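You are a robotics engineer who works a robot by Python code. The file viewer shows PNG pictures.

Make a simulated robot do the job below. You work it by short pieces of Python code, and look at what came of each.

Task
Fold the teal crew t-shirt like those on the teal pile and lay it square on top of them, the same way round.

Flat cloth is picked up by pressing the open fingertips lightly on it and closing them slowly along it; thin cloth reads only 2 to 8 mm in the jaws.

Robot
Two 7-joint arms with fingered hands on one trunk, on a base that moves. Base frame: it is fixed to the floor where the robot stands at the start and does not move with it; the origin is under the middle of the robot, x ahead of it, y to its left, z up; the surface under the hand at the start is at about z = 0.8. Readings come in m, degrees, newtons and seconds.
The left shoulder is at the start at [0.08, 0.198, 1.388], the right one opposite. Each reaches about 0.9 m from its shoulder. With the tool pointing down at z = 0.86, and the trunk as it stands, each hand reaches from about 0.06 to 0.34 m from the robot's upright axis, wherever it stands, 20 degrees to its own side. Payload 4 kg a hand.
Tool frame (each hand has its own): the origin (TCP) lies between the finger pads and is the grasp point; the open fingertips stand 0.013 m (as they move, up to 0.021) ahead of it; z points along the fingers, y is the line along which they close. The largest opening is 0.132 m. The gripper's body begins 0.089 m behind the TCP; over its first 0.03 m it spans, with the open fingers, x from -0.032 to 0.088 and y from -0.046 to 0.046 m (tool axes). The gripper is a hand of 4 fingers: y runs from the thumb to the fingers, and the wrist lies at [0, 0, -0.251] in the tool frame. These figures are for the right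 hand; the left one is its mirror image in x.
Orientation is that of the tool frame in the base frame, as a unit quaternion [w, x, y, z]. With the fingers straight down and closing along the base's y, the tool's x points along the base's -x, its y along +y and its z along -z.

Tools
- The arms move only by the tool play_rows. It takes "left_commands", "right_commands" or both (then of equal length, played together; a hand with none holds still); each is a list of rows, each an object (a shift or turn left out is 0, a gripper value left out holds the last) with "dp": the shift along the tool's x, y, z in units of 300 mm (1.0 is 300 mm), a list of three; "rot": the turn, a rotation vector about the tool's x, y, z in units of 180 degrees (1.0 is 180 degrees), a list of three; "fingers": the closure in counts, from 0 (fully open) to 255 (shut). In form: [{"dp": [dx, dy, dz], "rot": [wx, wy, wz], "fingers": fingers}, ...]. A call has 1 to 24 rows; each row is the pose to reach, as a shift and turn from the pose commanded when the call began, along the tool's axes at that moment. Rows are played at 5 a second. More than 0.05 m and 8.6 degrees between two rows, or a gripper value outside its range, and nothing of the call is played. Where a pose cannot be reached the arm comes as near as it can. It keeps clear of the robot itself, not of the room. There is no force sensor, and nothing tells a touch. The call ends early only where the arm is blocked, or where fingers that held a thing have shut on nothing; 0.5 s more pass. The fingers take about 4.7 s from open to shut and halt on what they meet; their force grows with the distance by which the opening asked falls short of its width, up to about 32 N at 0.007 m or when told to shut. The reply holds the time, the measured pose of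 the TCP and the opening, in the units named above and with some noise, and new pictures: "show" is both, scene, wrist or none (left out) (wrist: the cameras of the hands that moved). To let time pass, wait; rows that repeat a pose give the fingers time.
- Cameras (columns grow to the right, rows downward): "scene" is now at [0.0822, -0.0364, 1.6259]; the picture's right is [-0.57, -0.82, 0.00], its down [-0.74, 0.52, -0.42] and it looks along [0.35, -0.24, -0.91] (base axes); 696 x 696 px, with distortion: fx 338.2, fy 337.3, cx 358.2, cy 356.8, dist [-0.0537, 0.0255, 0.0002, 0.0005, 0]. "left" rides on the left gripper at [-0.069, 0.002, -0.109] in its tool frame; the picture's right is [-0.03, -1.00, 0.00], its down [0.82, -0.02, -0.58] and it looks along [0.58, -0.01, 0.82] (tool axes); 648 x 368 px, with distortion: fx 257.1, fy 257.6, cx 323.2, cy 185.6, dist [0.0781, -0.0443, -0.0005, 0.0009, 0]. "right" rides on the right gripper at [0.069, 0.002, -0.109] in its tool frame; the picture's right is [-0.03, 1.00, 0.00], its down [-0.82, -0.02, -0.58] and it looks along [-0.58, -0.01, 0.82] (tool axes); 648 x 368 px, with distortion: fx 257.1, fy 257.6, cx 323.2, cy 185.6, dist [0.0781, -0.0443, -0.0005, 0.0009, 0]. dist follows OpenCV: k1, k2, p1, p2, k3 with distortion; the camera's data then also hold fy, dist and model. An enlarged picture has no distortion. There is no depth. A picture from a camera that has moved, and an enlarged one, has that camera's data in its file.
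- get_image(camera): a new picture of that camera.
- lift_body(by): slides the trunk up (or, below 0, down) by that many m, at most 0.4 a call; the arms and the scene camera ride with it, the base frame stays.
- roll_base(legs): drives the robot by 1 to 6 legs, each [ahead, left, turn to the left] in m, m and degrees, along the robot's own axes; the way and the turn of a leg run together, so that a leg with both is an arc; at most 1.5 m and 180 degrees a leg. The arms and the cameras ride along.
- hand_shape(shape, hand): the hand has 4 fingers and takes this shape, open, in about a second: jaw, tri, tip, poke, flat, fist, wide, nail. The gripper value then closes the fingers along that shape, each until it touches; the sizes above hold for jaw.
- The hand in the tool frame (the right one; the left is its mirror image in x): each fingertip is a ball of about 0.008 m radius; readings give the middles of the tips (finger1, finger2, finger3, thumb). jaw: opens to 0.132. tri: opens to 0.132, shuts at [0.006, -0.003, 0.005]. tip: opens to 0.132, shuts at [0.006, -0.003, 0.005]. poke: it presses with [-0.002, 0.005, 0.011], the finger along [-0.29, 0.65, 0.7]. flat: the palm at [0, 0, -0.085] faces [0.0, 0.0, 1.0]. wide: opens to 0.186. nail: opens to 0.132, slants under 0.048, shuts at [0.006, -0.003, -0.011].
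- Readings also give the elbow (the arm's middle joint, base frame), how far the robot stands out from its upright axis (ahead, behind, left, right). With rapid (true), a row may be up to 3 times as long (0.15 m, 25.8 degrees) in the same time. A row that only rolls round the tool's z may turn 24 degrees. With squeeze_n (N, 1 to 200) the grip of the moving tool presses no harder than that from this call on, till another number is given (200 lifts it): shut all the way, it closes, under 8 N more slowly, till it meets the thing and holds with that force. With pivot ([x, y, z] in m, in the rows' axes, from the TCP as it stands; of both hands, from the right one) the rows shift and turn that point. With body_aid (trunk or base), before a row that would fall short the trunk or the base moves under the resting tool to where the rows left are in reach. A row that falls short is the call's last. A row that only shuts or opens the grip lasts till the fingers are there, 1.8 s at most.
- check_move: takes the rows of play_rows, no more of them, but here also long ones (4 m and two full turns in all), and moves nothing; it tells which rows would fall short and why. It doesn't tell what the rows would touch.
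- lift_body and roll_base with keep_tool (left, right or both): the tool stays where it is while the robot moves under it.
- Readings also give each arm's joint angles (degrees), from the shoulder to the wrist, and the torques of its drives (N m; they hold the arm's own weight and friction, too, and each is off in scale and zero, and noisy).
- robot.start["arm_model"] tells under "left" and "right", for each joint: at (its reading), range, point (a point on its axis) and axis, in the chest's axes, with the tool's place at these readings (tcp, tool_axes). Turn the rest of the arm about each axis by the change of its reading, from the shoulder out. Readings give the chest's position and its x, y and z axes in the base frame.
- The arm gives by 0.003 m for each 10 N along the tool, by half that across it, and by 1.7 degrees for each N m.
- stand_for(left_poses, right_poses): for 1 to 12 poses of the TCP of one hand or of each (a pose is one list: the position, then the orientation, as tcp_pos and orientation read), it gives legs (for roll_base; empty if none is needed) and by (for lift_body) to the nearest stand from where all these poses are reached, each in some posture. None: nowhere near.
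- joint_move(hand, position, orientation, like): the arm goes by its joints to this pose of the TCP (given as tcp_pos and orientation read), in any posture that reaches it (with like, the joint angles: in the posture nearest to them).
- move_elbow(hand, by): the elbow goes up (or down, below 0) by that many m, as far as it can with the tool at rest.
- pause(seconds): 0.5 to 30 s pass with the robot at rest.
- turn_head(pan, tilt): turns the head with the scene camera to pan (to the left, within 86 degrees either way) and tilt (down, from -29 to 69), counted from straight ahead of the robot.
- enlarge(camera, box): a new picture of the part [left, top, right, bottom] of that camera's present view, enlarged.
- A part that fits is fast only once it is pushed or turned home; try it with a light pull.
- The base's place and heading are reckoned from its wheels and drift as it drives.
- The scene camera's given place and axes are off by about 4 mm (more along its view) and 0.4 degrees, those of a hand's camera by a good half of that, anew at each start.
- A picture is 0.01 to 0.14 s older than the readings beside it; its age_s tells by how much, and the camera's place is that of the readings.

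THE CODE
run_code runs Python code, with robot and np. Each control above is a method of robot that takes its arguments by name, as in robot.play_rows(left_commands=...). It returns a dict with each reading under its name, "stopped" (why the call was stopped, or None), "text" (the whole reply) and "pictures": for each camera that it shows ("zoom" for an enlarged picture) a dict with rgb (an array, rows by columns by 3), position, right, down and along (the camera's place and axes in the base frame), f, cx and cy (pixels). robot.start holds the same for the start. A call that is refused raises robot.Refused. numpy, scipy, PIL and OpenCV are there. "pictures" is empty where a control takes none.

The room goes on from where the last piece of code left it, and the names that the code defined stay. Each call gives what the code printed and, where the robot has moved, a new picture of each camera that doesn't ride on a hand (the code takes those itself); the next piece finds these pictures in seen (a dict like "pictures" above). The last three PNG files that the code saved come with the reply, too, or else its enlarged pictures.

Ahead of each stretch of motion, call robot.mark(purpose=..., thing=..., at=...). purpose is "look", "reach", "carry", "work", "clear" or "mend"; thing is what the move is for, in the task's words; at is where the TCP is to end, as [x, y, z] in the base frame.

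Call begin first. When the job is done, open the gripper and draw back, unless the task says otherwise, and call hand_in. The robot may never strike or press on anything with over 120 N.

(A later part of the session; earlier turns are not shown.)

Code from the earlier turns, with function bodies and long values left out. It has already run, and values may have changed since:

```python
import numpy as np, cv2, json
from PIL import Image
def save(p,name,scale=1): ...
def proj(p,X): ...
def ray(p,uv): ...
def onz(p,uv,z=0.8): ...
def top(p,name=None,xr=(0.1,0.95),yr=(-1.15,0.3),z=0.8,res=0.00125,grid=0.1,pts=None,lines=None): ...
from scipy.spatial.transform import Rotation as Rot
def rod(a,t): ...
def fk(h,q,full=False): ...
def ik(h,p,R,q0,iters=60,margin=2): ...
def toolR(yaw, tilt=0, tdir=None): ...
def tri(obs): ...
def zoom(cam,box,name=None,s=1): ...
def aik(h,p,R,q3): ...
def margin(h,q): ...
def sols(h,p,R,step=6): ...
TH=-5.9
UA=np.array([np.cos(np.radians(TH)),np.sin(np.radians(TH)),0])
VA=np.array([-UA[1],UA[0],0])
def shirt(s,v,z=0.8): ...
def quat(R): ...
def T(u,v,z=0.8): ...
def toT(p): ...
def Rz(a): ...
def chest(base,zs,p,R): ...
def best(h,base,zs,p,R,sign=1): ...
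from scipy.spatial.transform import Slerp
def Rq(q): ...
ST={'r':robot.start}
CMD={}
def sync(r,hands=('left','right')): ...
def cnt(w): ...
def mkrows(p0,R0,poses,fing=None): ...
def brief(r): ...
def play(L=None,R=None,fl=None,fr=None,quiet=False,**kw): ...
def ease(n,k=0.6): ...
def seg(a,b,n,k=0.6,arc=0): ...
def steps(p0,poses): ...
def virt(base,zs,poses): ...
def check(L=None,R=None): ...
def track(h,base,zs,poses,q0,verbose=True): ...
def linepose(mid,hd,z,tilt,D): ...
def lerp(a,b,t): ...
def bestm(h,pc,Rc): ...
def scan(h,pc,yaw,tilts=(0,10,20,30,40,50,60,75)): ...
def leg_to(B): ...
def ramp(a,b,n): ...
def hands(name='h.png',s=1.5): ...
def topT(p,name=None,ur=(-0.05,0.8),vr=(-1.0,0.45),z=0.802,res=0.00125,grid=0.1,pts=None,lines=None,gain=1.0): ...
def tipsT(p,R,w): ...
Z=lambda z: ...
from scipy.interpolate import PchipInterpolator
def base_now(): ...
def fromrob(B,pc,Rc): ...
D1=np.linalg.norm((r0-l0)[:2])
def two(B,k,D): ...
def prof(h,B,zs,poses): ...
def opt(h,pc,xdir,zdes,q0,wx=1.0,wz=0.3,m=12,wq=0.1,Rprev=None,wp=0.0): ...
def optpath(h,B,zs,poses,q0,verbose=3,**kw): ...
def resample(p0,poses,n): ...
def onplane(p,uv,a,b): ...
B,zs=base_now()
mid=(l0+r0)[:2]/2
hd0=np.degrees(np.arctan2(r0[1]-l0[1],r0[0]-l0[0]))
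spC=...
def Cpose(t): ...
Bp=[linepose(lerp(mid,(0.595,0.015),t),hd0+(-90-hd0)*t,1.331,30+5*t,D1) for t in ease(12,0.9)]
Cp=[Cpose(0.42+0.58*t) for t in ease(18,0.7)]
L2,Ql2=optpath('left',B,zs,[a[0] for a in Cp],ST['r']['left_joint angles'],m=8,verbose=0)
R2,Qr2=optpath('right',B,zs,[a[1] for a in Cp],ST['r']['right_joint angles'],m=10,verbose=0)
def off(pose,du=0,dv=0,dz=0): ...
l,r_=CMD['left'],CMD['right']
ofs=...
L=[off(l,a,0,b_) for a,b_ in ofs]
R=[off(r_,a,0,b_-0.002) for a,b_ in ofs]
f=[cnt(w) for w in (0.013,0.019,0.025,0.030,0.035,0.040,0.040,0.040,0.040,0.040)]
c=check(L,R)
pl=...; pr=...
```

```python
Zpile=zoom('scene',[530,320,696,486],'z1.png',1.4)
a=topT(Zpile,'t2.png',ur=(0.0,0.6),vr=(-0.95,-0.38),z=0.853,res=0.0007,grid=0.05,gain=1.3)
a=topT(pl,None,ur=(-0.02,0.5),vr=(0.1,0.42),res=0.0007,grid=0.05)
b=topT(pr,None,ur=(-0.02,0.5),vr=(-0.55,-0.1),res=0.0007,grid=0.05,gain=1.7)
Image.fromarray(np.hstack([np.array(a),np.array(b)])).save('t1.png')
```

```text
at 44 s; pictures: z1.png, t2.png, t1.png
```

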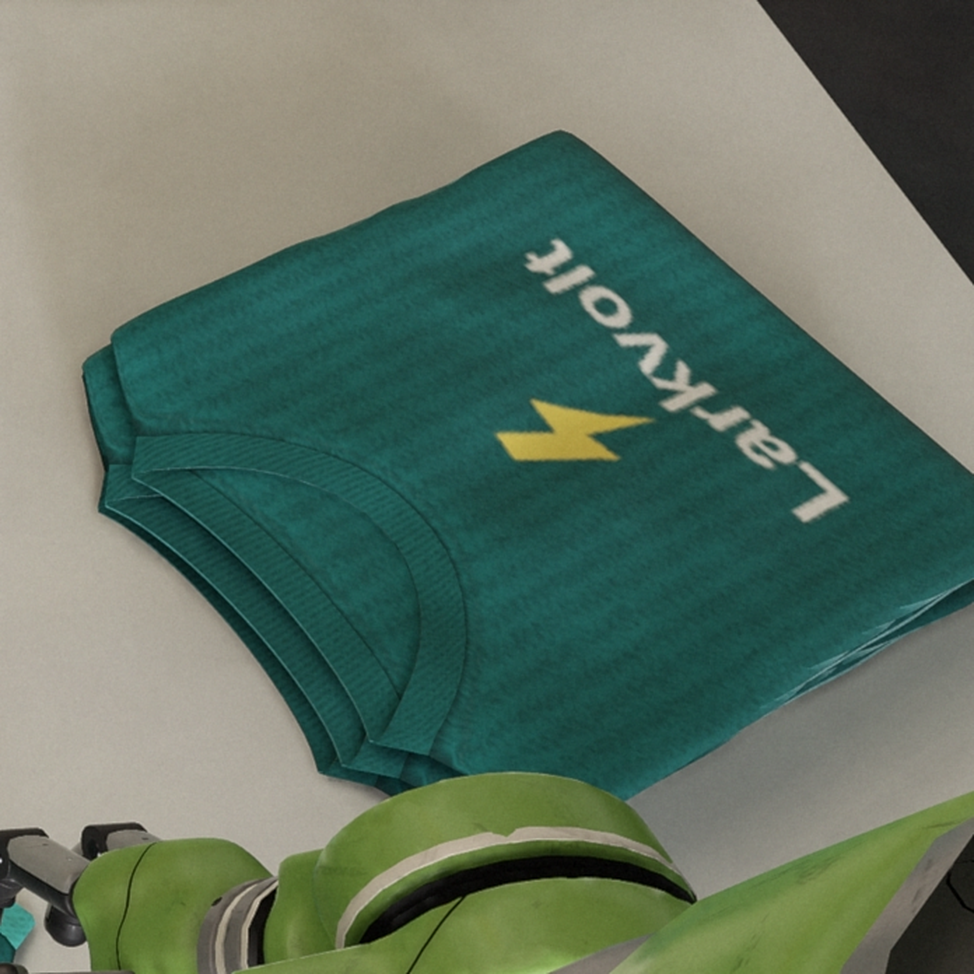

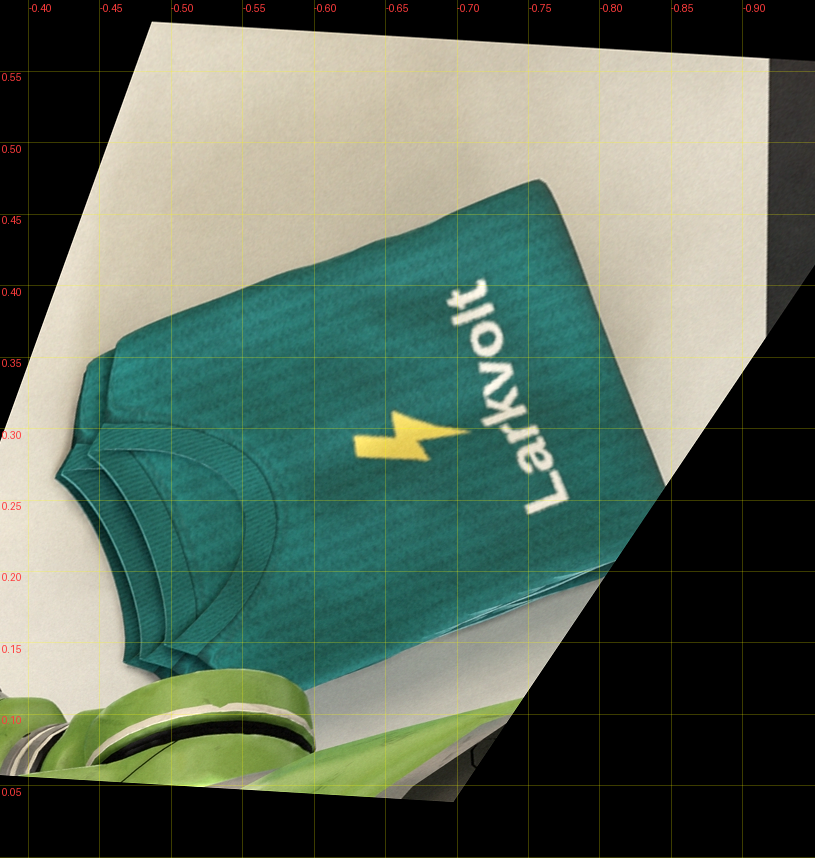

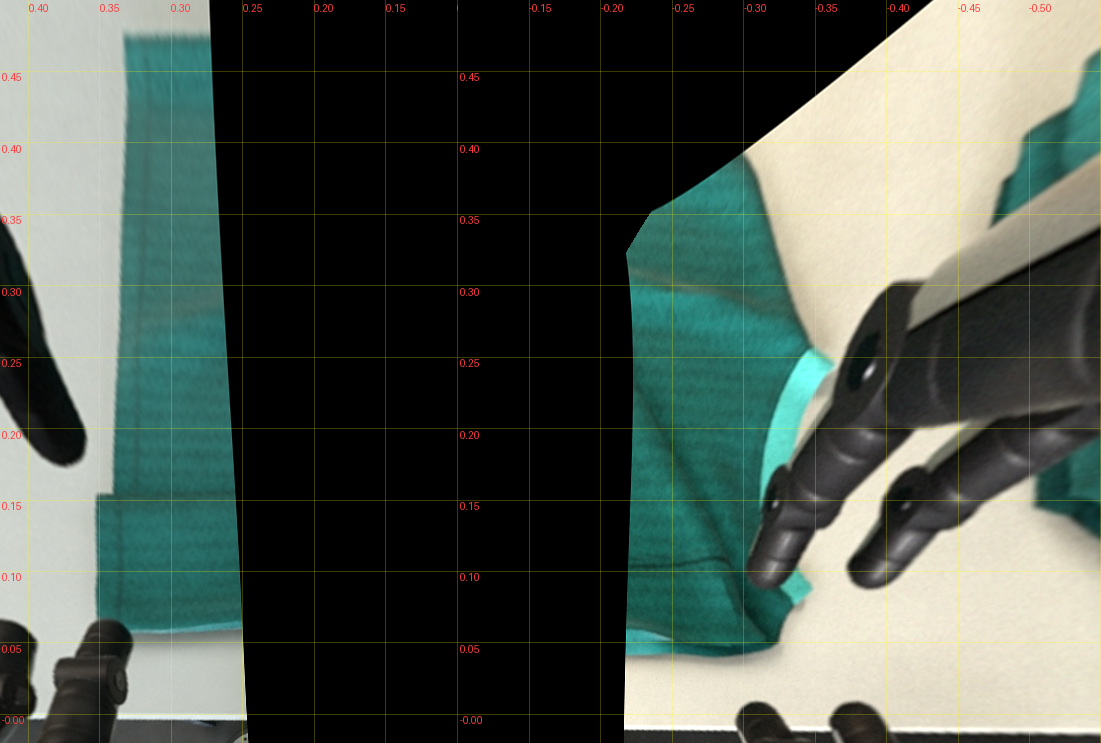

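```python
def arc(u0,u1,v0,v1,z0,z1,hh,t):
    a=np.pi*t; s=(1-np.cos(a))/2
    return T(u0+(u1-u0)*s,v0+(v1-v0)*s,z0+(z1-z0)*s+hh*np.sin(a))
def fold2(t):
    return ((arc(0.408,0.285,0.30,0.303,0.8145,0.836,0.05,t),toolR(TH+90,25*t,TH)),
            (arc(0.503,0.17,-0.19,-0.184,0.8145,0.84,0.125,t),toolR(TH-90,25*t,TH)))
for (u,v,zs_) in [(-0.12,0.06,1.33),(-0.14,0.06,1.30)]:
    b=T(u,v); B3=(b[0],b[1],TH); print(u,v,zs_)
    PP=[fold2(t) for t in np.linspace(0,1,9)]
    a,_=optpath('left',B3,zs_,[p[0] for p in PP],[5,10,40,60,130,135,-45],m=12,verbose=2)
    a,_=optpath('right',B3,zs_,[p[1] for p in PP],[5,30,20,60,130,135,130],m=12,verbose=2)
```

```text
-0.12 0.06 1.33
  l 0 [0.41 0.3  0.81] [  5.   6.  33.  59. 136. 125. -49.] m 28 e 0.0 xlag 0 xz -0.0 toolz [-0.03  0.   -1.  ]
  l 2 [0.39 0.3  0.85] [  6.  -6.  41.  72. 135. 128. -51.] m 29 e 0.0 xlag 0 xz 0.0 toolz [ 0.09 -0.   -1.  ]
  l 4 [0.35 0.3  0.88] [  7. -20.  45.  88. 136. 128. -53.] m 28 e 0.0 xlag 0 xz 0.0 toolz [ 0.19 -0.   -0.98]
  l 6 [0.3  0.3  0.87] [  9. -31.  42. 101. 142. 119. -49.] m 22 e 0.0 xlag 0 xz -0.0 toolz [ 0.27 -0.   -0.96]
  l 8 [0.29 0.3  0.84] [ 11. -35.  34. 107. 152. 102. -42.] m 12 e 0.0 xlag 0 xz -0.0 toolz [ 0.36  0.   -0.93]
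  r 0 [ 0.5  -0.19  0.81] [  6.  34.   7.  50. 144. 110. 139.] m 20 e 0.0 xlag 0 xz -0.0 toolz [ 0.03 -0.   -1.  ]
  r 2 [ 0.45 -0.19  0.91] [  6.  13.  30.  71. 129. 137. 122.] m 27 e 0.0 xlag 0 xz 0.0 toolz [ 0.11  0.   -0.99]
  r 4 [ 0.34 -0.19  0.95] [  9. -19.  49.  97. 120. 151. 110.] m 13 e 0.0 xlag 0 xz 0.0 toolz [ 0.23  0.   -0.97]
  r 6 [ 0.22 -0.18  0.92] [ 13. -39.  41. 121. 126. 144. 111.] m 20 e 0.0 xlag 0 xz 0.0 toolz [ 0.22  0.   -0.98]
  r 8 [ 0.17 -0.18  0.84] [ 19. -46.  21. 128. 152. 107. 128.] m 12 e 0.0 xlag 0 xz 0.0 toolz [ 0.28  0.   -0.96]
-0.14 0.06 1.3
  l 0 [0.41 0.3  0.81] [  5.   8.  35.  58. 134. 128. -51.] m 30 e 0.0 xlag 0 xz -0.0 toolz [-0.01  0.   -1.  ]
  l 2 [0.39 0.3  0.85] [  6.  -2.  44.  69. 132. 133. -54.] m 31 e 0.0 xlag 0 xz 0.0 toolz [ 0.1 -0.  -1. ]
  l 4 [0.35 0.3  0.88] [  7. -16.  49.  84. 132. 134. -56.] m 30 e 0.0 xlag 0 xz 0.0 toolz [ 0.19 -0.   -0.98]
  l 6 [0.3  0.3  0.87] [  8. -27.  46.  98. 137. 127. -53.] m 27 e 0.0 xlag 0 xz -0.0 toolz [ 0.27  0.   -0.96]
  l 8 [0.29 0.3  0.84] [ 10. -33.  38. 106. 148. 109. -45.] m 16 e 0.0 xlag 0 xz -0.0 toolz [ 0.36 -0.   -0.93]
  r 0 [ 0.5  -0.19  0.81] [  5.  38.   8.  49. 143. 112. 138.] m 21 e 0.0 xlag 0 xz -0.0 toolz [ 0.05 -0.   -1.  ]
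  r 2 [ 0.45 -0.19  0.91] [  6.  17.  32.  67. 127. 141. 120.] m 23 e 0.0 xlag 0 xz 0.0 toolz [ 0.11  0.   -0.99]
  r 4 [ 0.34 -0.19  0.95] [  9. -19.  58.  89. 119. 152. 109.] m 12 e 0.0 xlag 0 xz -0.0 toolz [ 0.25 -0.   -0.97]
  r 6 [ 0.22 -0.18  0.92] [ 12. -42.  54. 114. 123. 148. 109.] m 16 e 0.0 xlag 0 xz 0.0 toolz [ 0.24  0.   -0.97]
  r 8 [ 0.17 -0.18  0.84] [ 17. -47.  31. 125. 147. 115. 126.] m 17 e 0.0 xlag 0 xz 0.0 toolz [ 0.28  0.   -0.96]
at 44 s; pictures: none, as the robot has not moved
```

```python
b=T(-0.14,0.06); B3=(b[0],b[1],TH)
robot.mark(purpose='reach',thing='teal crew t-shirt: far hem corner and far sleeve',at=[float(x) for x in T(0.503,-0.19,0.815)])
r=robot.roll_base(legs=[leg_to(B3)]); sync(r); brief(r)
B,zs=base_now()
def jpath(h,B,zs,q0,q1,p1,R1,n,k=0.5,lift=0):
    """orientation from a joint-space blend, position on a straight line"""
    p0,R0=CMD[h]; Rb=Rz(B[2]); o=[]
    E0=R0@(Rb@fk(h,q0)[1]).T; E1=R1@(Rb@fk(h,q1)[1]).T; sl=Slerp([0,1],Rot.from_matrix([E0,E1]))
    for t in ease(n,k):
        o.append((p0+(p1-p0)*t+Z(lift*np.sin(np.pi*t)),sl(min(t,1)).as_matrix()@Rb@fk(h,lerp(q0,q1,t))[1]))
    return o
tl=(T(0.408,0.30,0.97),toolR(TH+90)); tr=(T(0.503,-0.19,0.97),toolR(TH-90))
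ql=best('left',B,zs,*tl); qr=best('right',B,zs,*tr); print(ql,qr)
n=24
L=jpath('left',B,zs,ST['r']['left_joint angles'],ql,*tl,n,k=0.15); R=jpath('right',B,zs,ST['r']['right_joint angles'],qr,*tr,n,k=0.6)
print(steps(CMD['left'],L),steps(CMD['right'],R)); c=check(L,R)
```

```text
t 46.2 stopped None base [0.1525, -0.175, -5.7] chest z 1.4214 out [0.31, 0.28, 0.37, 0.46]
  left [ 0.42   -0.0041  0.9105] T [0.109 0.255 0.91 ] err mm [0. 0. 0.] deg [0. 0. 0.] w 0.0409
     q [-25.3, -60.9, 7.9, 133.2, 143.0, 62.3, -161.7] tau [0.28, -5.01, 3.26, 8.78, -0.48, -0.24, 0.05] elbow [0.031, 0.15, 1.21]
     tips [[-0.0184, 0.0274, 0.0057], [0.018, 0.0284, 0.0057], [0.0186, -0.0289, 0.0051], [-0.0179, -0.0279, 0.0053]]
  right [ 0.3624 -0.6009  0.9068] T [ 0.113 -0.345  0.907] err mm [0. 0. 0.] deg [0. 0. 0.] w 0.0395
     q [58.6, -25.1, 17.0, 115.7, 142.7, 128.4, 77.2] tau [0.99, 2.56, 10.69, 5.87, 0.12, 0.11, -0.08] elbow [0.187, -0.323, 1.098]
     tips [[0.0185, 0.0281, 0.0049], [-0.0185, 0.0279, 0.0067], [-0.0178, -0.0274, 0.0057], [0.0183, -0.0279, 0.0048]]
[  5.1066   4.2826  48.      52.2744 131.5603 132.0816 -53.6962] [  5.3942  42.1638   4.      53.3553 136.9422 123.7602 131.7188]
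(np.float64(0.0138), np.float64(8.05)) (np.float64(0.023), np.float64(0.59))
every row is in reach
left fingertips at the last pose, as now bent (base frame): [[0.694, 0.033, 0.966], [0.69, -0.002, 0.966], [0.746, -0.008, 0.966], [0.75, 0.028, 0.966]]
right fingertips at the last pose, as now bent (base frame): [[0.794, -0.47, 0.967], [0.79, -0.505, 0.966], [0.735, -0.5, 0.967], [0.738, -0.464, 0.967]]
at 46 s; pictures: scene
```

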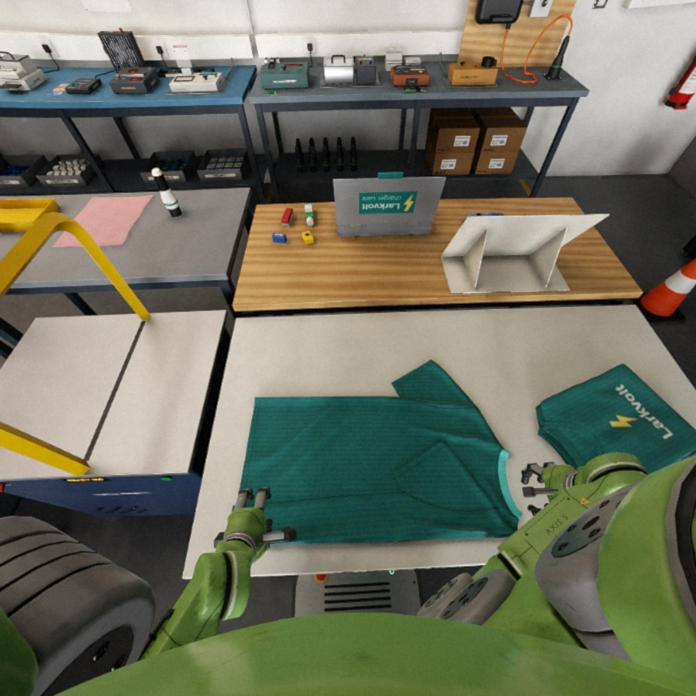

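```python
zA=zoom('scene',[200,330,560,580])
r=play(L,R,quiet=True)
if not r['stopped']:
    r=robot.lift_body(by=-0.115); sync(r); brief(r)
    pl,pr=hands()
    a=topT(pl,None,(0.28,0.6),(0.16,0.42),z=0.806,res=0.0005,grid=0.05,pts=tipsT(*CMD['left'],0.04))
    b=topT(pr,None,(0.28,0.6),(-0.36,-0.04),z=0.806,res=0.0005,grid=0.05,pts=tipsT(*CMD['right'],0.04),gain=1.5)
    Image.fromarray(np.hstack([np.array(a),np.array(b)])).save('t1.png')
    topT(zA,'t2.png',ur=(-0.05,0.65),vr=(-0.5,0.45),z=0.806,res=0.0008,grid=0.05,gain=1.15)
```

```text
t 54.0 stopped None base [0.1522, -0.1746, -5.7] chest z 1.3067 out [0.7, 0.28, 0.34, 0.31]
  left [0.7199 0.0126 0.8568] T [0.405 0.302 0.857] err mm [0. 0. 0.] deg [0. 0. 0.] w 0.0409
     q [5.2, 16.9, 15.3, 81.0, 119.6, 148.2, -65.7] tau [0.38, 9.89, 12.06, 8.3, 0.08, -0.01, 0.06] elbow [0.421, 0.015, 1.023]
     tips [[-0.0184, 0.0274, 0.0057], [0.018, 0.0284, 0.0057], [0.0186, -0.0289, 0.0051], [-0.0179, -0.0279, 0.0053]]
  right [ 0.7641 -0.4849  0.8579] T [ 0.5   -0.188  0.858] err mm [0. 0. 0.] deg [0. 0. 0.] w 0.0395
     q [5.4, 39.8, 5.2, 56.7, 135.0, 126.6, 130.0] tau [0.61, 17.93, 17.67, 5.53, 0.11, -0.07, -0.02] elbow [0.46, -0.425, 1.085]
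     tips [[0.0185, 0.0281, 0.0049], [-0.0185, 0.0279, 0.0067], [-0.0178, -0.0274, 0.0057], [0.0183, -0.0279, 0.0048]]
at 54 s; pictures: scene, h.png, t1.png, t2.png
```

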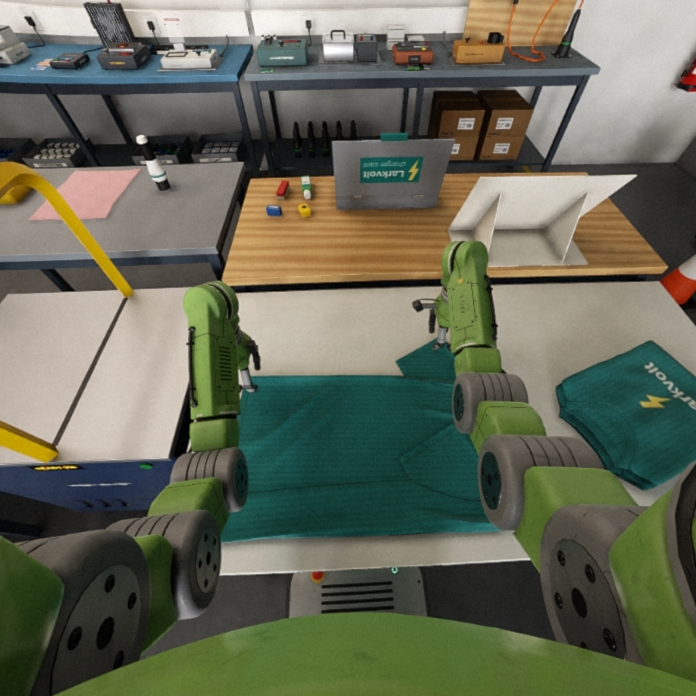

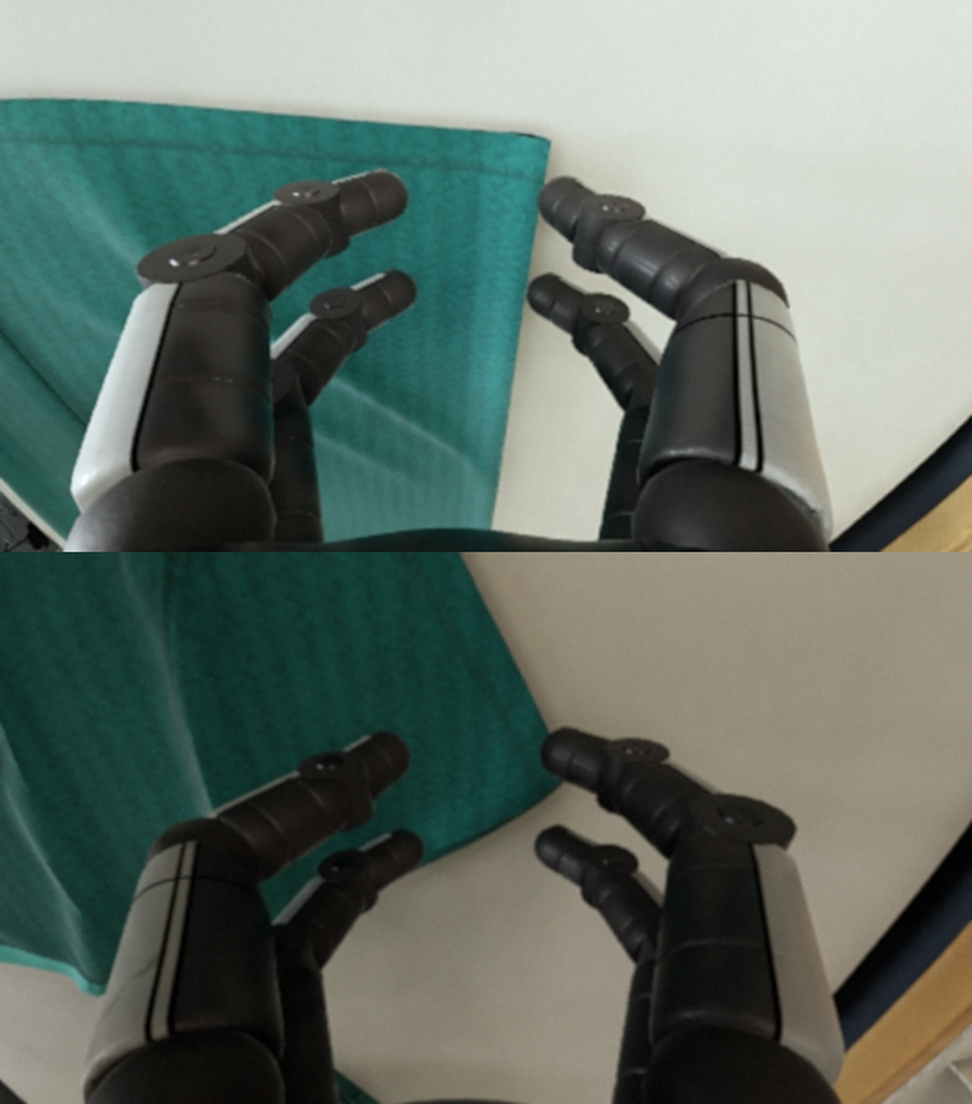

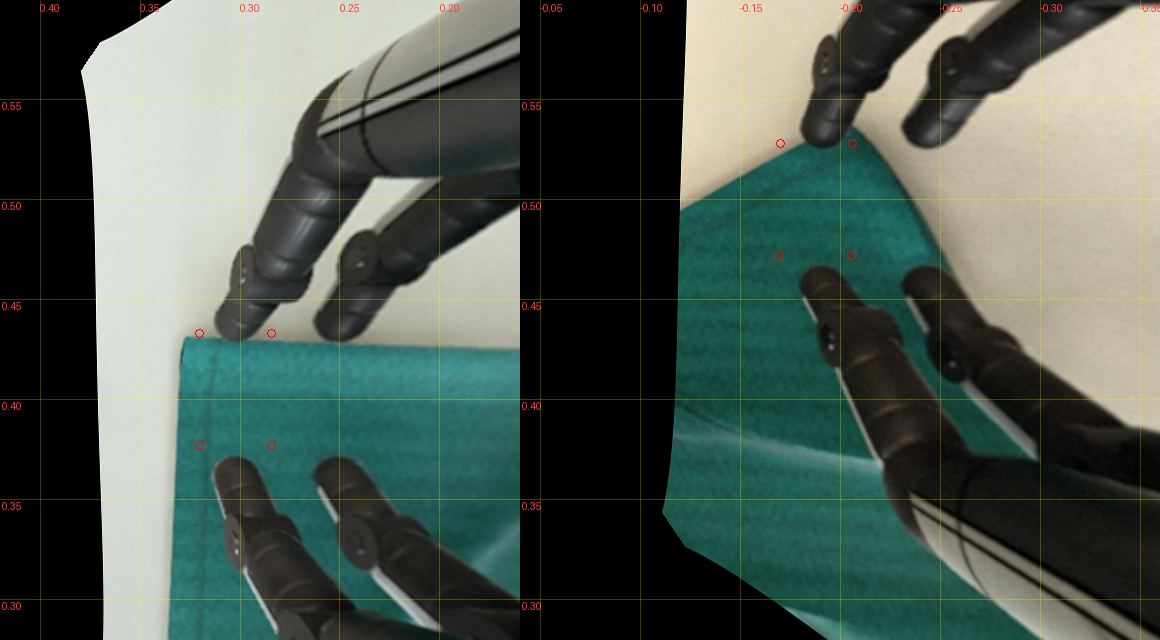

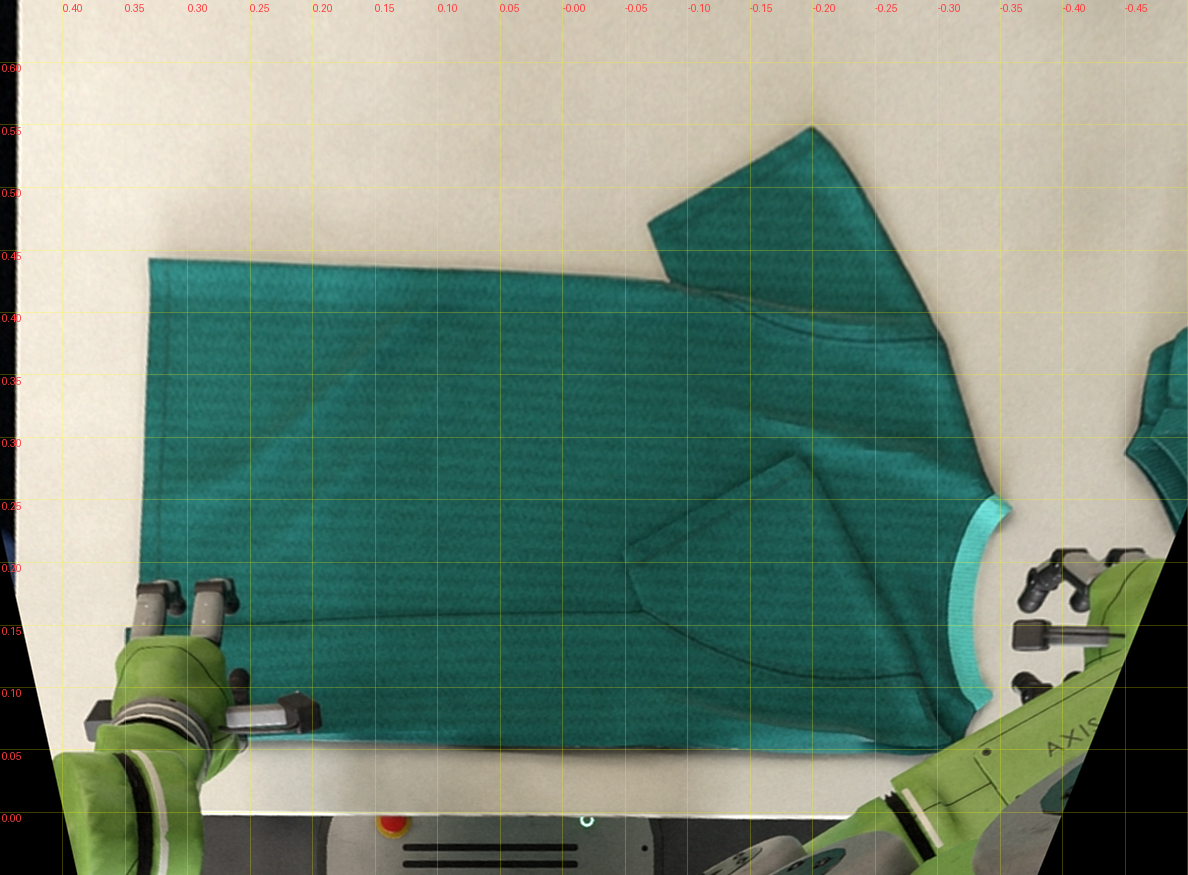

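```python
RL=toolR(TH+90); RR=toolR(TH-90)
gL=T(0.395,0.297,0); gR=T(0.485,-0.192,0)
L=seg(CMD['left'],(gL+Z(0.826),RL),4)+[(gL+Z(0.819),RL),(gL+Z(0.8145),RL)]
R=seg(CMD['right'],(gR+Z(0.826),RR),4)+[(gR+Z(0.819),RR),(gR+Z(0.8145),RR)]
r=play(L,R)
pl,pr=hands('h0.png',1.2)
e=[r[h+'_tcp_pos'][2]-0.8145 for h in ('left','right')]
if not r['stopped'] and all(0.0005<x<0.004 for x in e):
    robot.mark(purpose='work',thing='teal crew t-shirt: pinch the far side',at=[float(x) for x in gR+Z(0.8145)])
    f=ramp(cnt(0.04),255,8)
    r=play([CMD['left']]*8,[CMD['right']]*8,f,f)
    pl,pr=hands()
```

```text
t 55.6 stopped None base [0.1522, -0.1746, -5.7] chest z 1.3069 out [0.69, 0.28, 0.33, 0.32]
  left [0.7088 0.008  0.816 ] T [0.395 0.297 0.816] err mm [-0.3 -0.4  1.5] deg [ 0.1 -0.2 -0. ] w 0.041
     q [4.6, 16.0, 9.7, 82.0, 128.1, 137.0, -56.5] tau [0.43, 8.04, 10.03, 7.1, 0.08, 0.06, 0.08] elbow [0.404, 0.014, 1.01]
     tips [[-0.0184, 0.0274, 0.0057], [0.018, 0.0284, 0.0057], [0.0186, -0.0289, 0.0051], [-0.0179, -0.0279, 0.0053]]
  right [ 0.748  -0.4875  0.8161] T [ 0.485 -0.192  0.816] err mm [-0.3 -0.2  1.6] deg [-0.2 -0.3 -0.3] w 0.0397
     q [6.0, 37.1, 2.6, 57.4, 139.4, 119.3, 133.8] tau [0.29, 15.05, 14.53, 4.49, 0.16, -0.01, -0.05] elbow [0.444, -0.424, 1.067]
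     tips [[0.0185, 0.0281, 0.0049], [-0.0174, 0.0286, 0.0047], [-0.0178, -0.0274, 0.0057], [0.0183, -0.0279, 0.0048]]
t 58.8 stopped None base [0.1522, -0.1746, -5.7] chest z 1.3067 out [0.68, 0.28, 0.33, 0.32]
  left [0.7092 0.0075 0.8142] T [0.395 0.296 0.814] err mm [ 0.1 -0.9 -0.3] deg [-0.2  0.  -0. ] w 0.012
     q [4.7, 16.1, 9.6, 81.8, 128.5, 136.9, -56.5] tau [0.76, 8.43, 11.52, 8.41, -0.06, 0.07, 0.01] elbow [0.404, 0.014, 1.01]
     tips [[-0.0175, 0.0061, 0.0016], [0.018, 0.008, 0.0029], [0.0189, -0.0076, 0.0031], [-0.0179, -0.0087, 0.0033]]
  right [ 0.748  -0.4875  0.8139] T [ 0.485 -0.192  0.814] err mm [-0.3 -0.2 -0.6] deg [-0.2 -0.1 -0.1] w 0.015
     q [6.0, 37.1, 2.5, 57.3, 139.5, 119.2, 133.9] tau [0.85, 16.38, 17.22, 5.6, 0.05, -0.06, -0.07] elbow [0.444, -0.424, 1.066]
     tips [[0.0174, 0.0044, 0.0009], [-0.018, 0.0082, 0.0019], [-0.0175, -0.0073, 0.002], [0.0178, -0.0099, 0.0022]]
at 59 s; pictures: scene, h0.png, h.png
```

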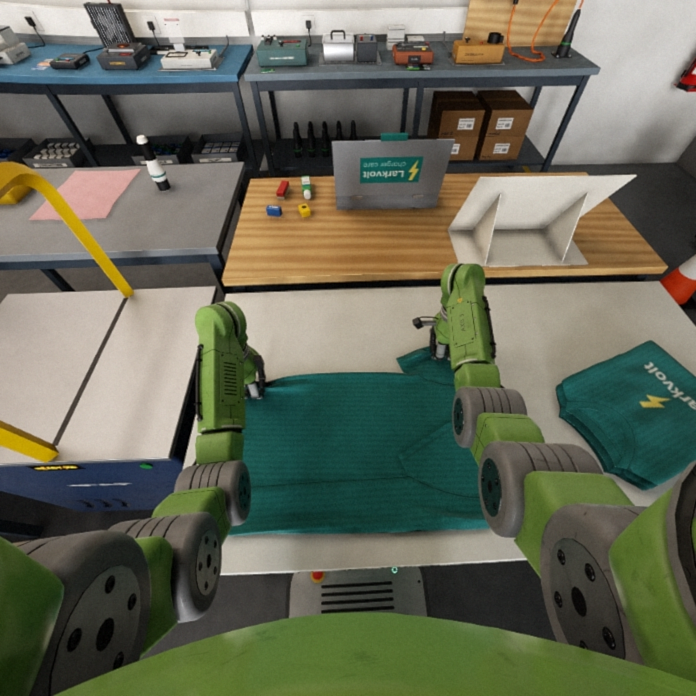

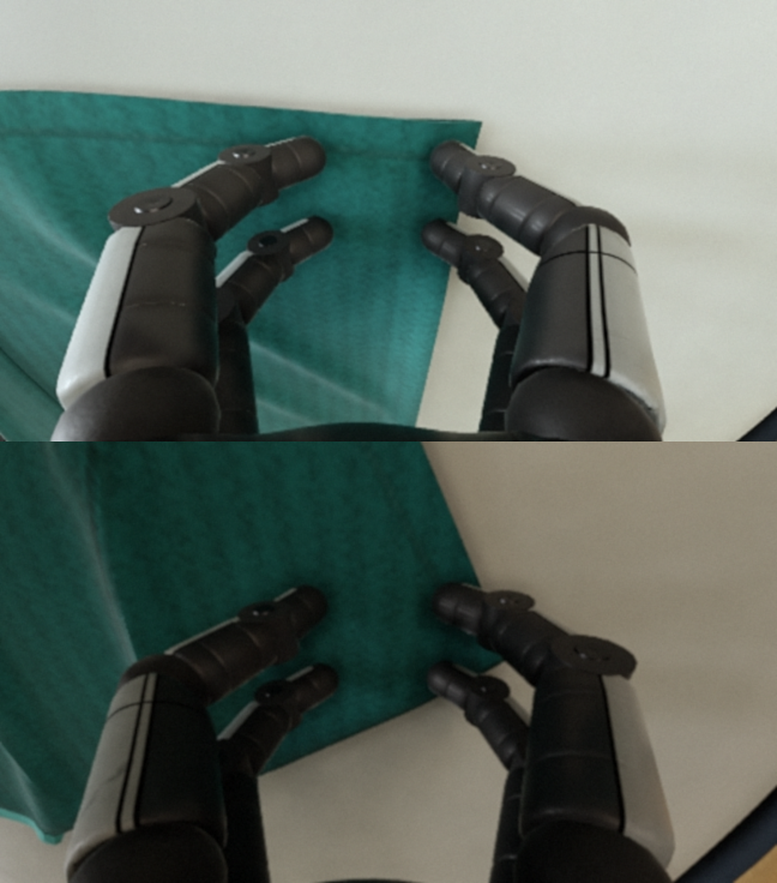

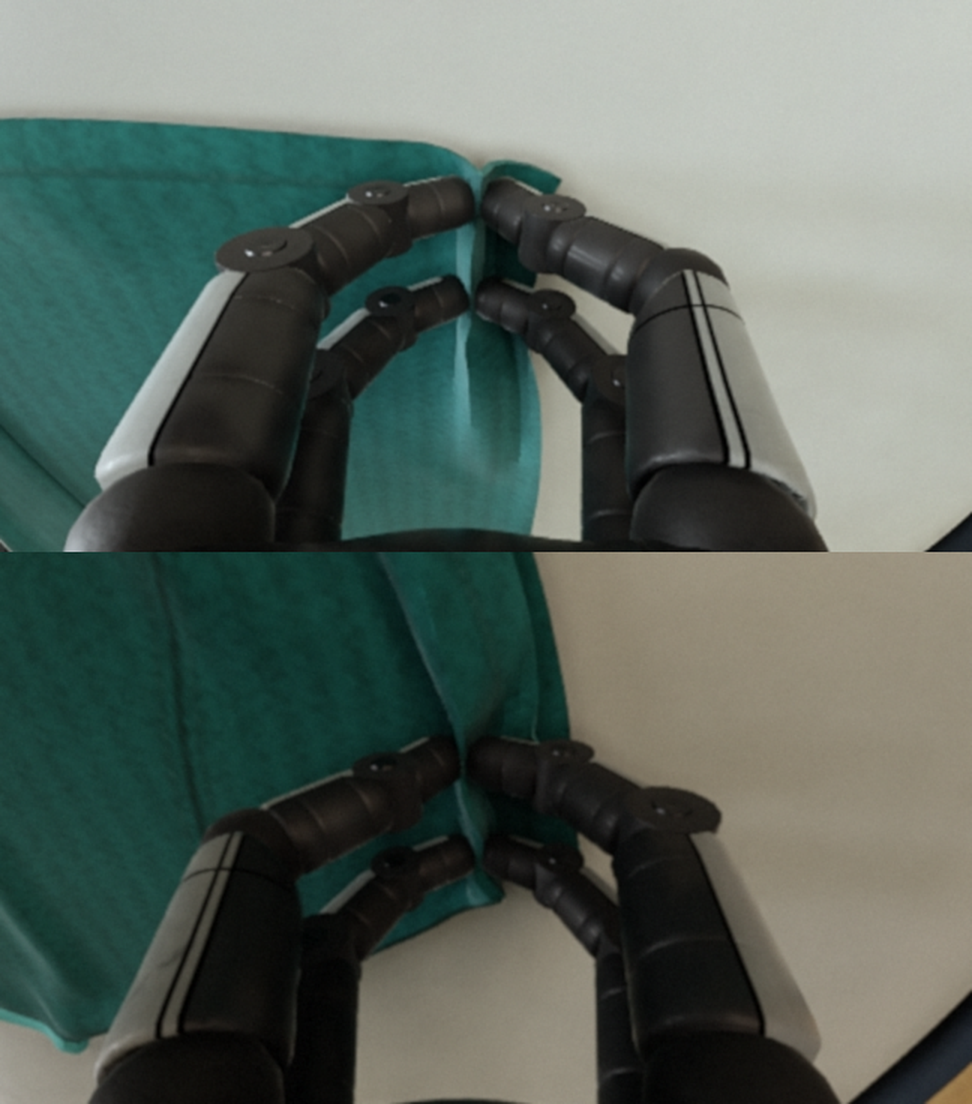

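```python
zA=zoom('scene',[180,310,560,580])
topT(zA,'t2.png',ur=(-0.05,0.65),vr=(-0.5,0.45),z=0.808,res=0.0008,grid=0.05,gain=1.15)
def fold2(t,uL=0.305,uR=0.195):
    return ((arc(0.395,uL,0.297,0.299,0.8145,0.842,0.038,t),toolR(TH+90,22*t,TH)),
            (arc(0.485,uR,-0.192,-0.187,0.8145,0.848,0.115,t),toolR(TH-90,18*t,TH)))
PP=[fold2(0.55*t) for t in ease(11,0.5)]
L=[p[0] for p in PP]; R=[p[1] for p in PP]
print(steps(CMD['left'],L),steps(CMD['right'],R)); c=check(L,R)
if c['text'].startswith('every'):
    robot.mark(purpose='work',thing='teal crew t-shirt: fold the second side in',at=[float(x) for x in fold2(1)[1][0]])
    r=play(L,R); pl,pr=hands()
    zB=zoom('scene',[180,310,560,580],'z1.png',1.5)
```

```text
(np.float64(0.0096), np.float64(1.37)) (np.float64(0.0278), np.float64(1.12))
every row is in reach
left fingertips at the last pose, as now bent (base frame): [[0.654, 0.033, 0.864], [0.649, -0.002, 0.863], [0.664, -0.004, 0.866], [0.669, 0.032, 0.866]]
right fingertips at the last pose, as now bent (base frame): [[0.589, -0.45, 0.948], [0.588, -0.486, 0.946], [0.573, -0.484, 0.944], [0.574, -0.448, 0.943]]
t 61.5 stopped None base [0.1522, -0.1746, -5.7] chest z 1.3079 out [0.53, 0.28, 0.33, 0.3]
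  left [0.6572 0.0147 0.8677] T [0.343 0.298 0.868] err mm [-0.2 -0.2 -0.2] deg [-0.4  0.2 -0.1] w 0.012
     q [6.6, 3.8, 5.8, 112.9, 125.5, 143.3, -62.4] tau [0.44, 6.52, 10.18, 7.96, -0.17, 0.04, 0.02] elbow [0.327, 0.018, 0.981]
     tips [[-0.0175, 0.0061, 0.0016], [0.0172, 0.0079, 0.0027], [0.0189, -0.0076, 0.0031], [-0.0179, -0.0087, 0.0033]]
  right [ 0.5812 -0.4679  0.9466] T [ 0.317 -0.19   0.947] err mm [-0.6 -0.7 -0.9] deg [-0.   0.2 -0. ] w 0.015
     q [9.2, -25.2, 65.5, 84.4, 116.6, 153.8, 106.7] tau [0.28, 7.76, 17.32, 5.28, -0.02, 0.02, -0.09] elbow [0.275, -0.393, 1.051]
     tips [[0.0174, 0.0044, 0.0009], [-0.018, 0.0082, 0.0019], [-0.0175, -0.0073, 0.002], [0.0178, -0.0099, 0.0022]]
at 62 s; pictures: scene, t2.png, h.png, z1.png
```

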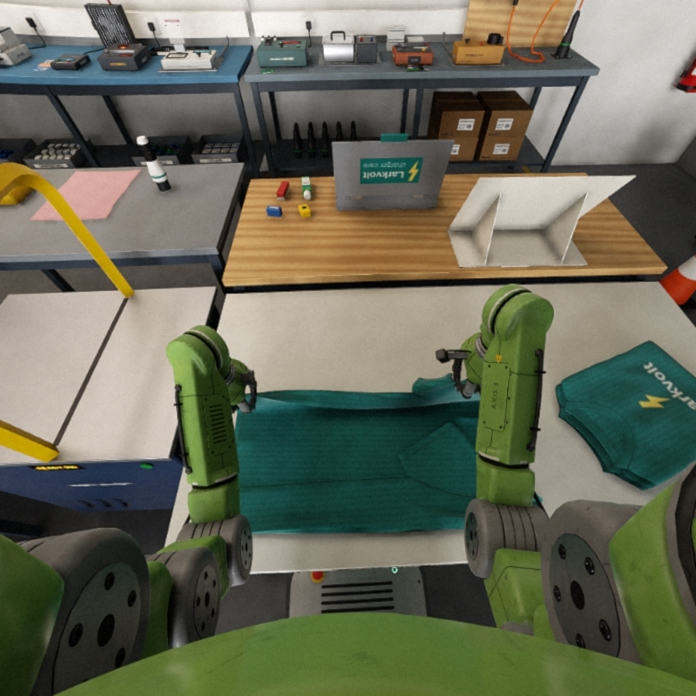

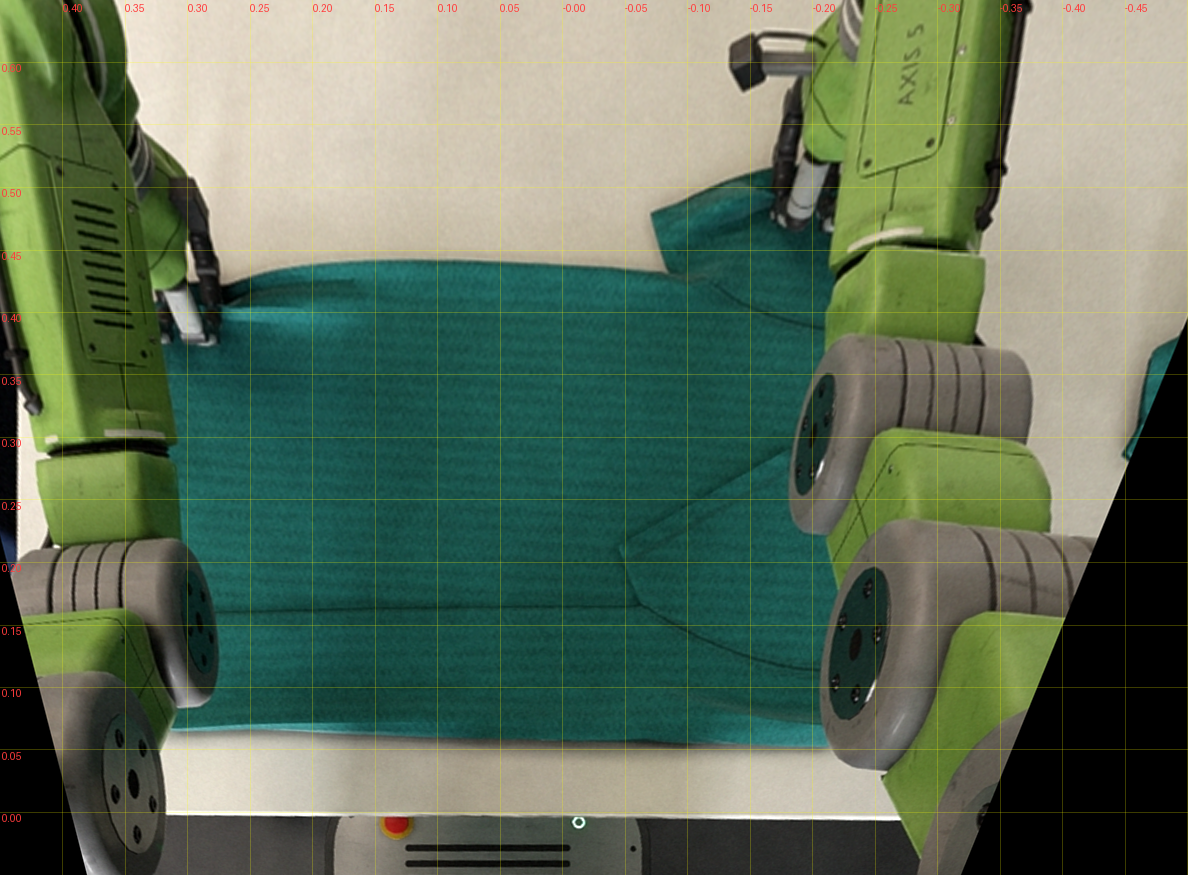

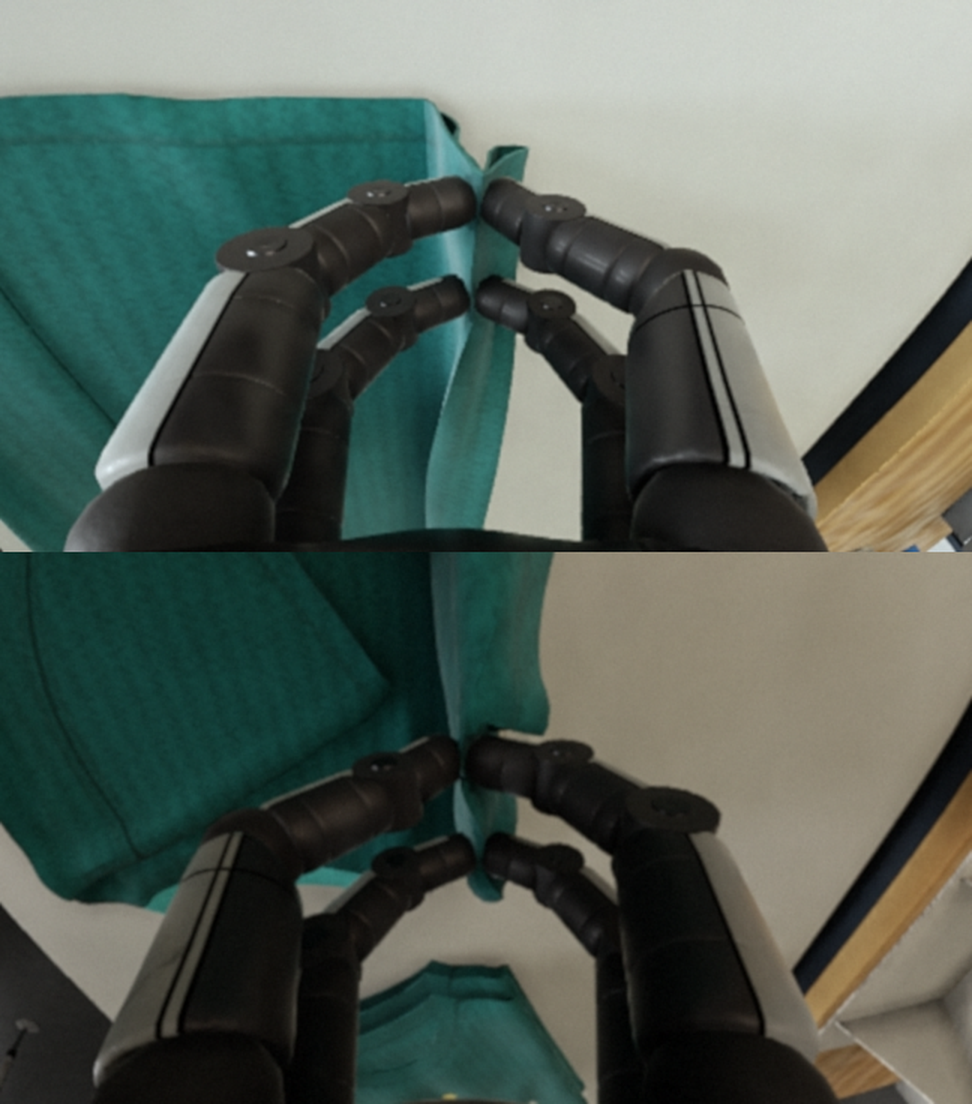

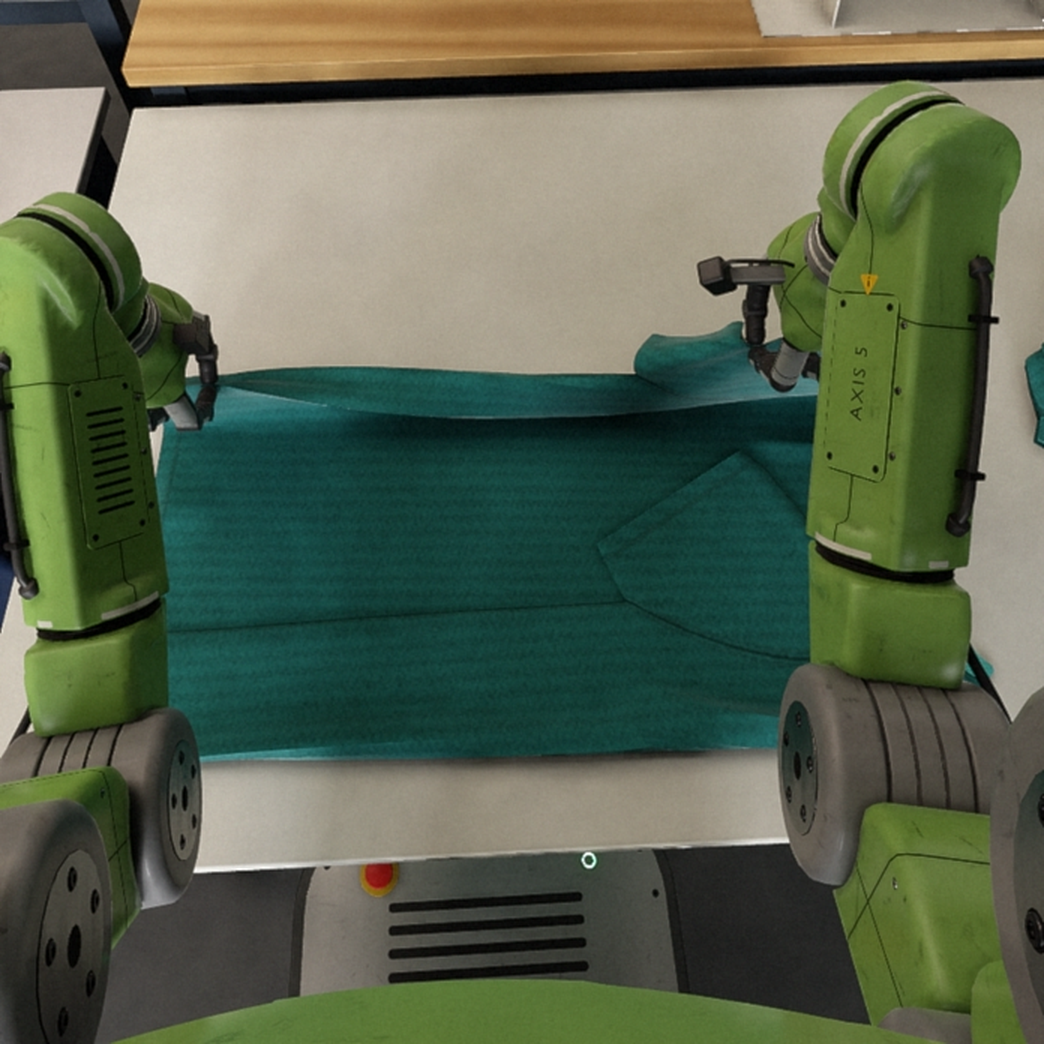

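```python
PP=[]
for t in ease(11,0.6):
    a,b=fold2(0.55+0.45*t,uL=0.305-0.006*t,uR=0.195-0.005*t)
    PP.append((a,off(b,0,-0.009*t,0)))
L=[p[0] for p in PP]; R=[p[1] for p in PP]
print(steps(CMD['left'],L),steps(CMD['right'],R)); c=check(L,R)
if c['text'].startswith('every'):
    r=play(L,R); pl,pr=hands()
    zB=zoom('scene',[180,310,560,580],'z1.png',1.5)
    topT(zB,'t2.png',ur=(-0.05,0.5),vr=(-0.5,0.45),z=0.812,res=0.0008,grid=0.05,gain=1.15)
```

```text
(np.float64(0.0067), np.float64(1.17)) (np.float64(0.0212), np.float64(0.96))
right hand would fall short: row 10, 11 (row 10: the arm would meet the robot's body; short by 0.012 m and 1.0 degrees; the last pose is in reach with the trunk moved by -0.05 m; with body_aid the robot looks for a place from which the rows are in reach)
left fingertips at the last pose, as now bent (base frame): [[0.611, 0.038, 0.837], [0.605, 0.003, 0.837], [0.621, 0.001, 0.842], [0.625, 0.037, 0.842]]
right fingertips at the last pose, as now bent (base frame): [[0.461, -0.444, 0.849], [0.461, -0.48, 0.848], [0.446, -0.478, 0.843], [0.448, -0.442, 0.842]]
at 62 s; pictures: scene
```

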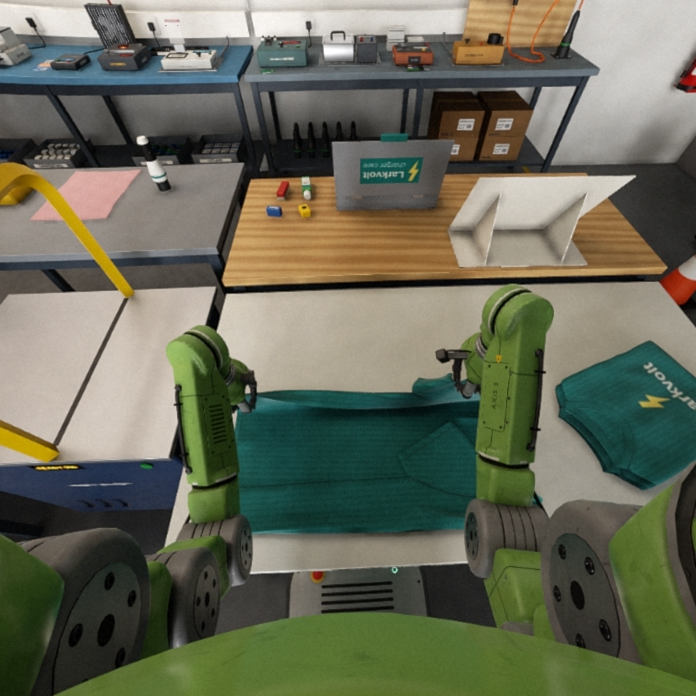

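```python
def second(tR,uLe,uRe,dv=-0.009):
    PP=[]
    for t in ease(11,0.6):
        a,b=fold2(0.55+0.45*t,uL=0.305+(uLe-0.305)*t,uR=0.195+(uRe-0.195)*t)
        b=(off(b,0,dv*t,0)[0],toolR(TH-90,9.9+(tR-9.9)*t,TH))
        PP.append((a,b))
    return [p[0] for p in PP],[p[1] for p in PP]
for tR in (10,5,0):
    L,R=second(tR,0.28,0.155); print(tR); c=robot.check_move(left_commands=mkrows(*CMD['left'],L),right_commands=mkrows(*CMD['right'],R)); print(c['text'].split('\n')[0])
```

```text
10
right hand would fall short: row 10, 11 (row 10: the arm would meet the robot's body; short by 0.011 m and 0.0 degrees; no clear posture reaches the last pose from here; it does with the base 0.0 m ahead and 0.1 to the left; it does with the tool turned by [-15.0, 1.0, -3.0] degrees about the base axes; with body_aid the robot looks for a place from which the rows are in reach)
5
every row is in reach
0
right hand would fall short: row 5, 6, 7 (row 5: the arm would meet the robot's body; short by 0.012 m and 1.0 degrees; another posture of the arm reaches the last pose; with body_aid the robot looks for a place from which the rows are in reach)
at 62 s; pictures: scene
```

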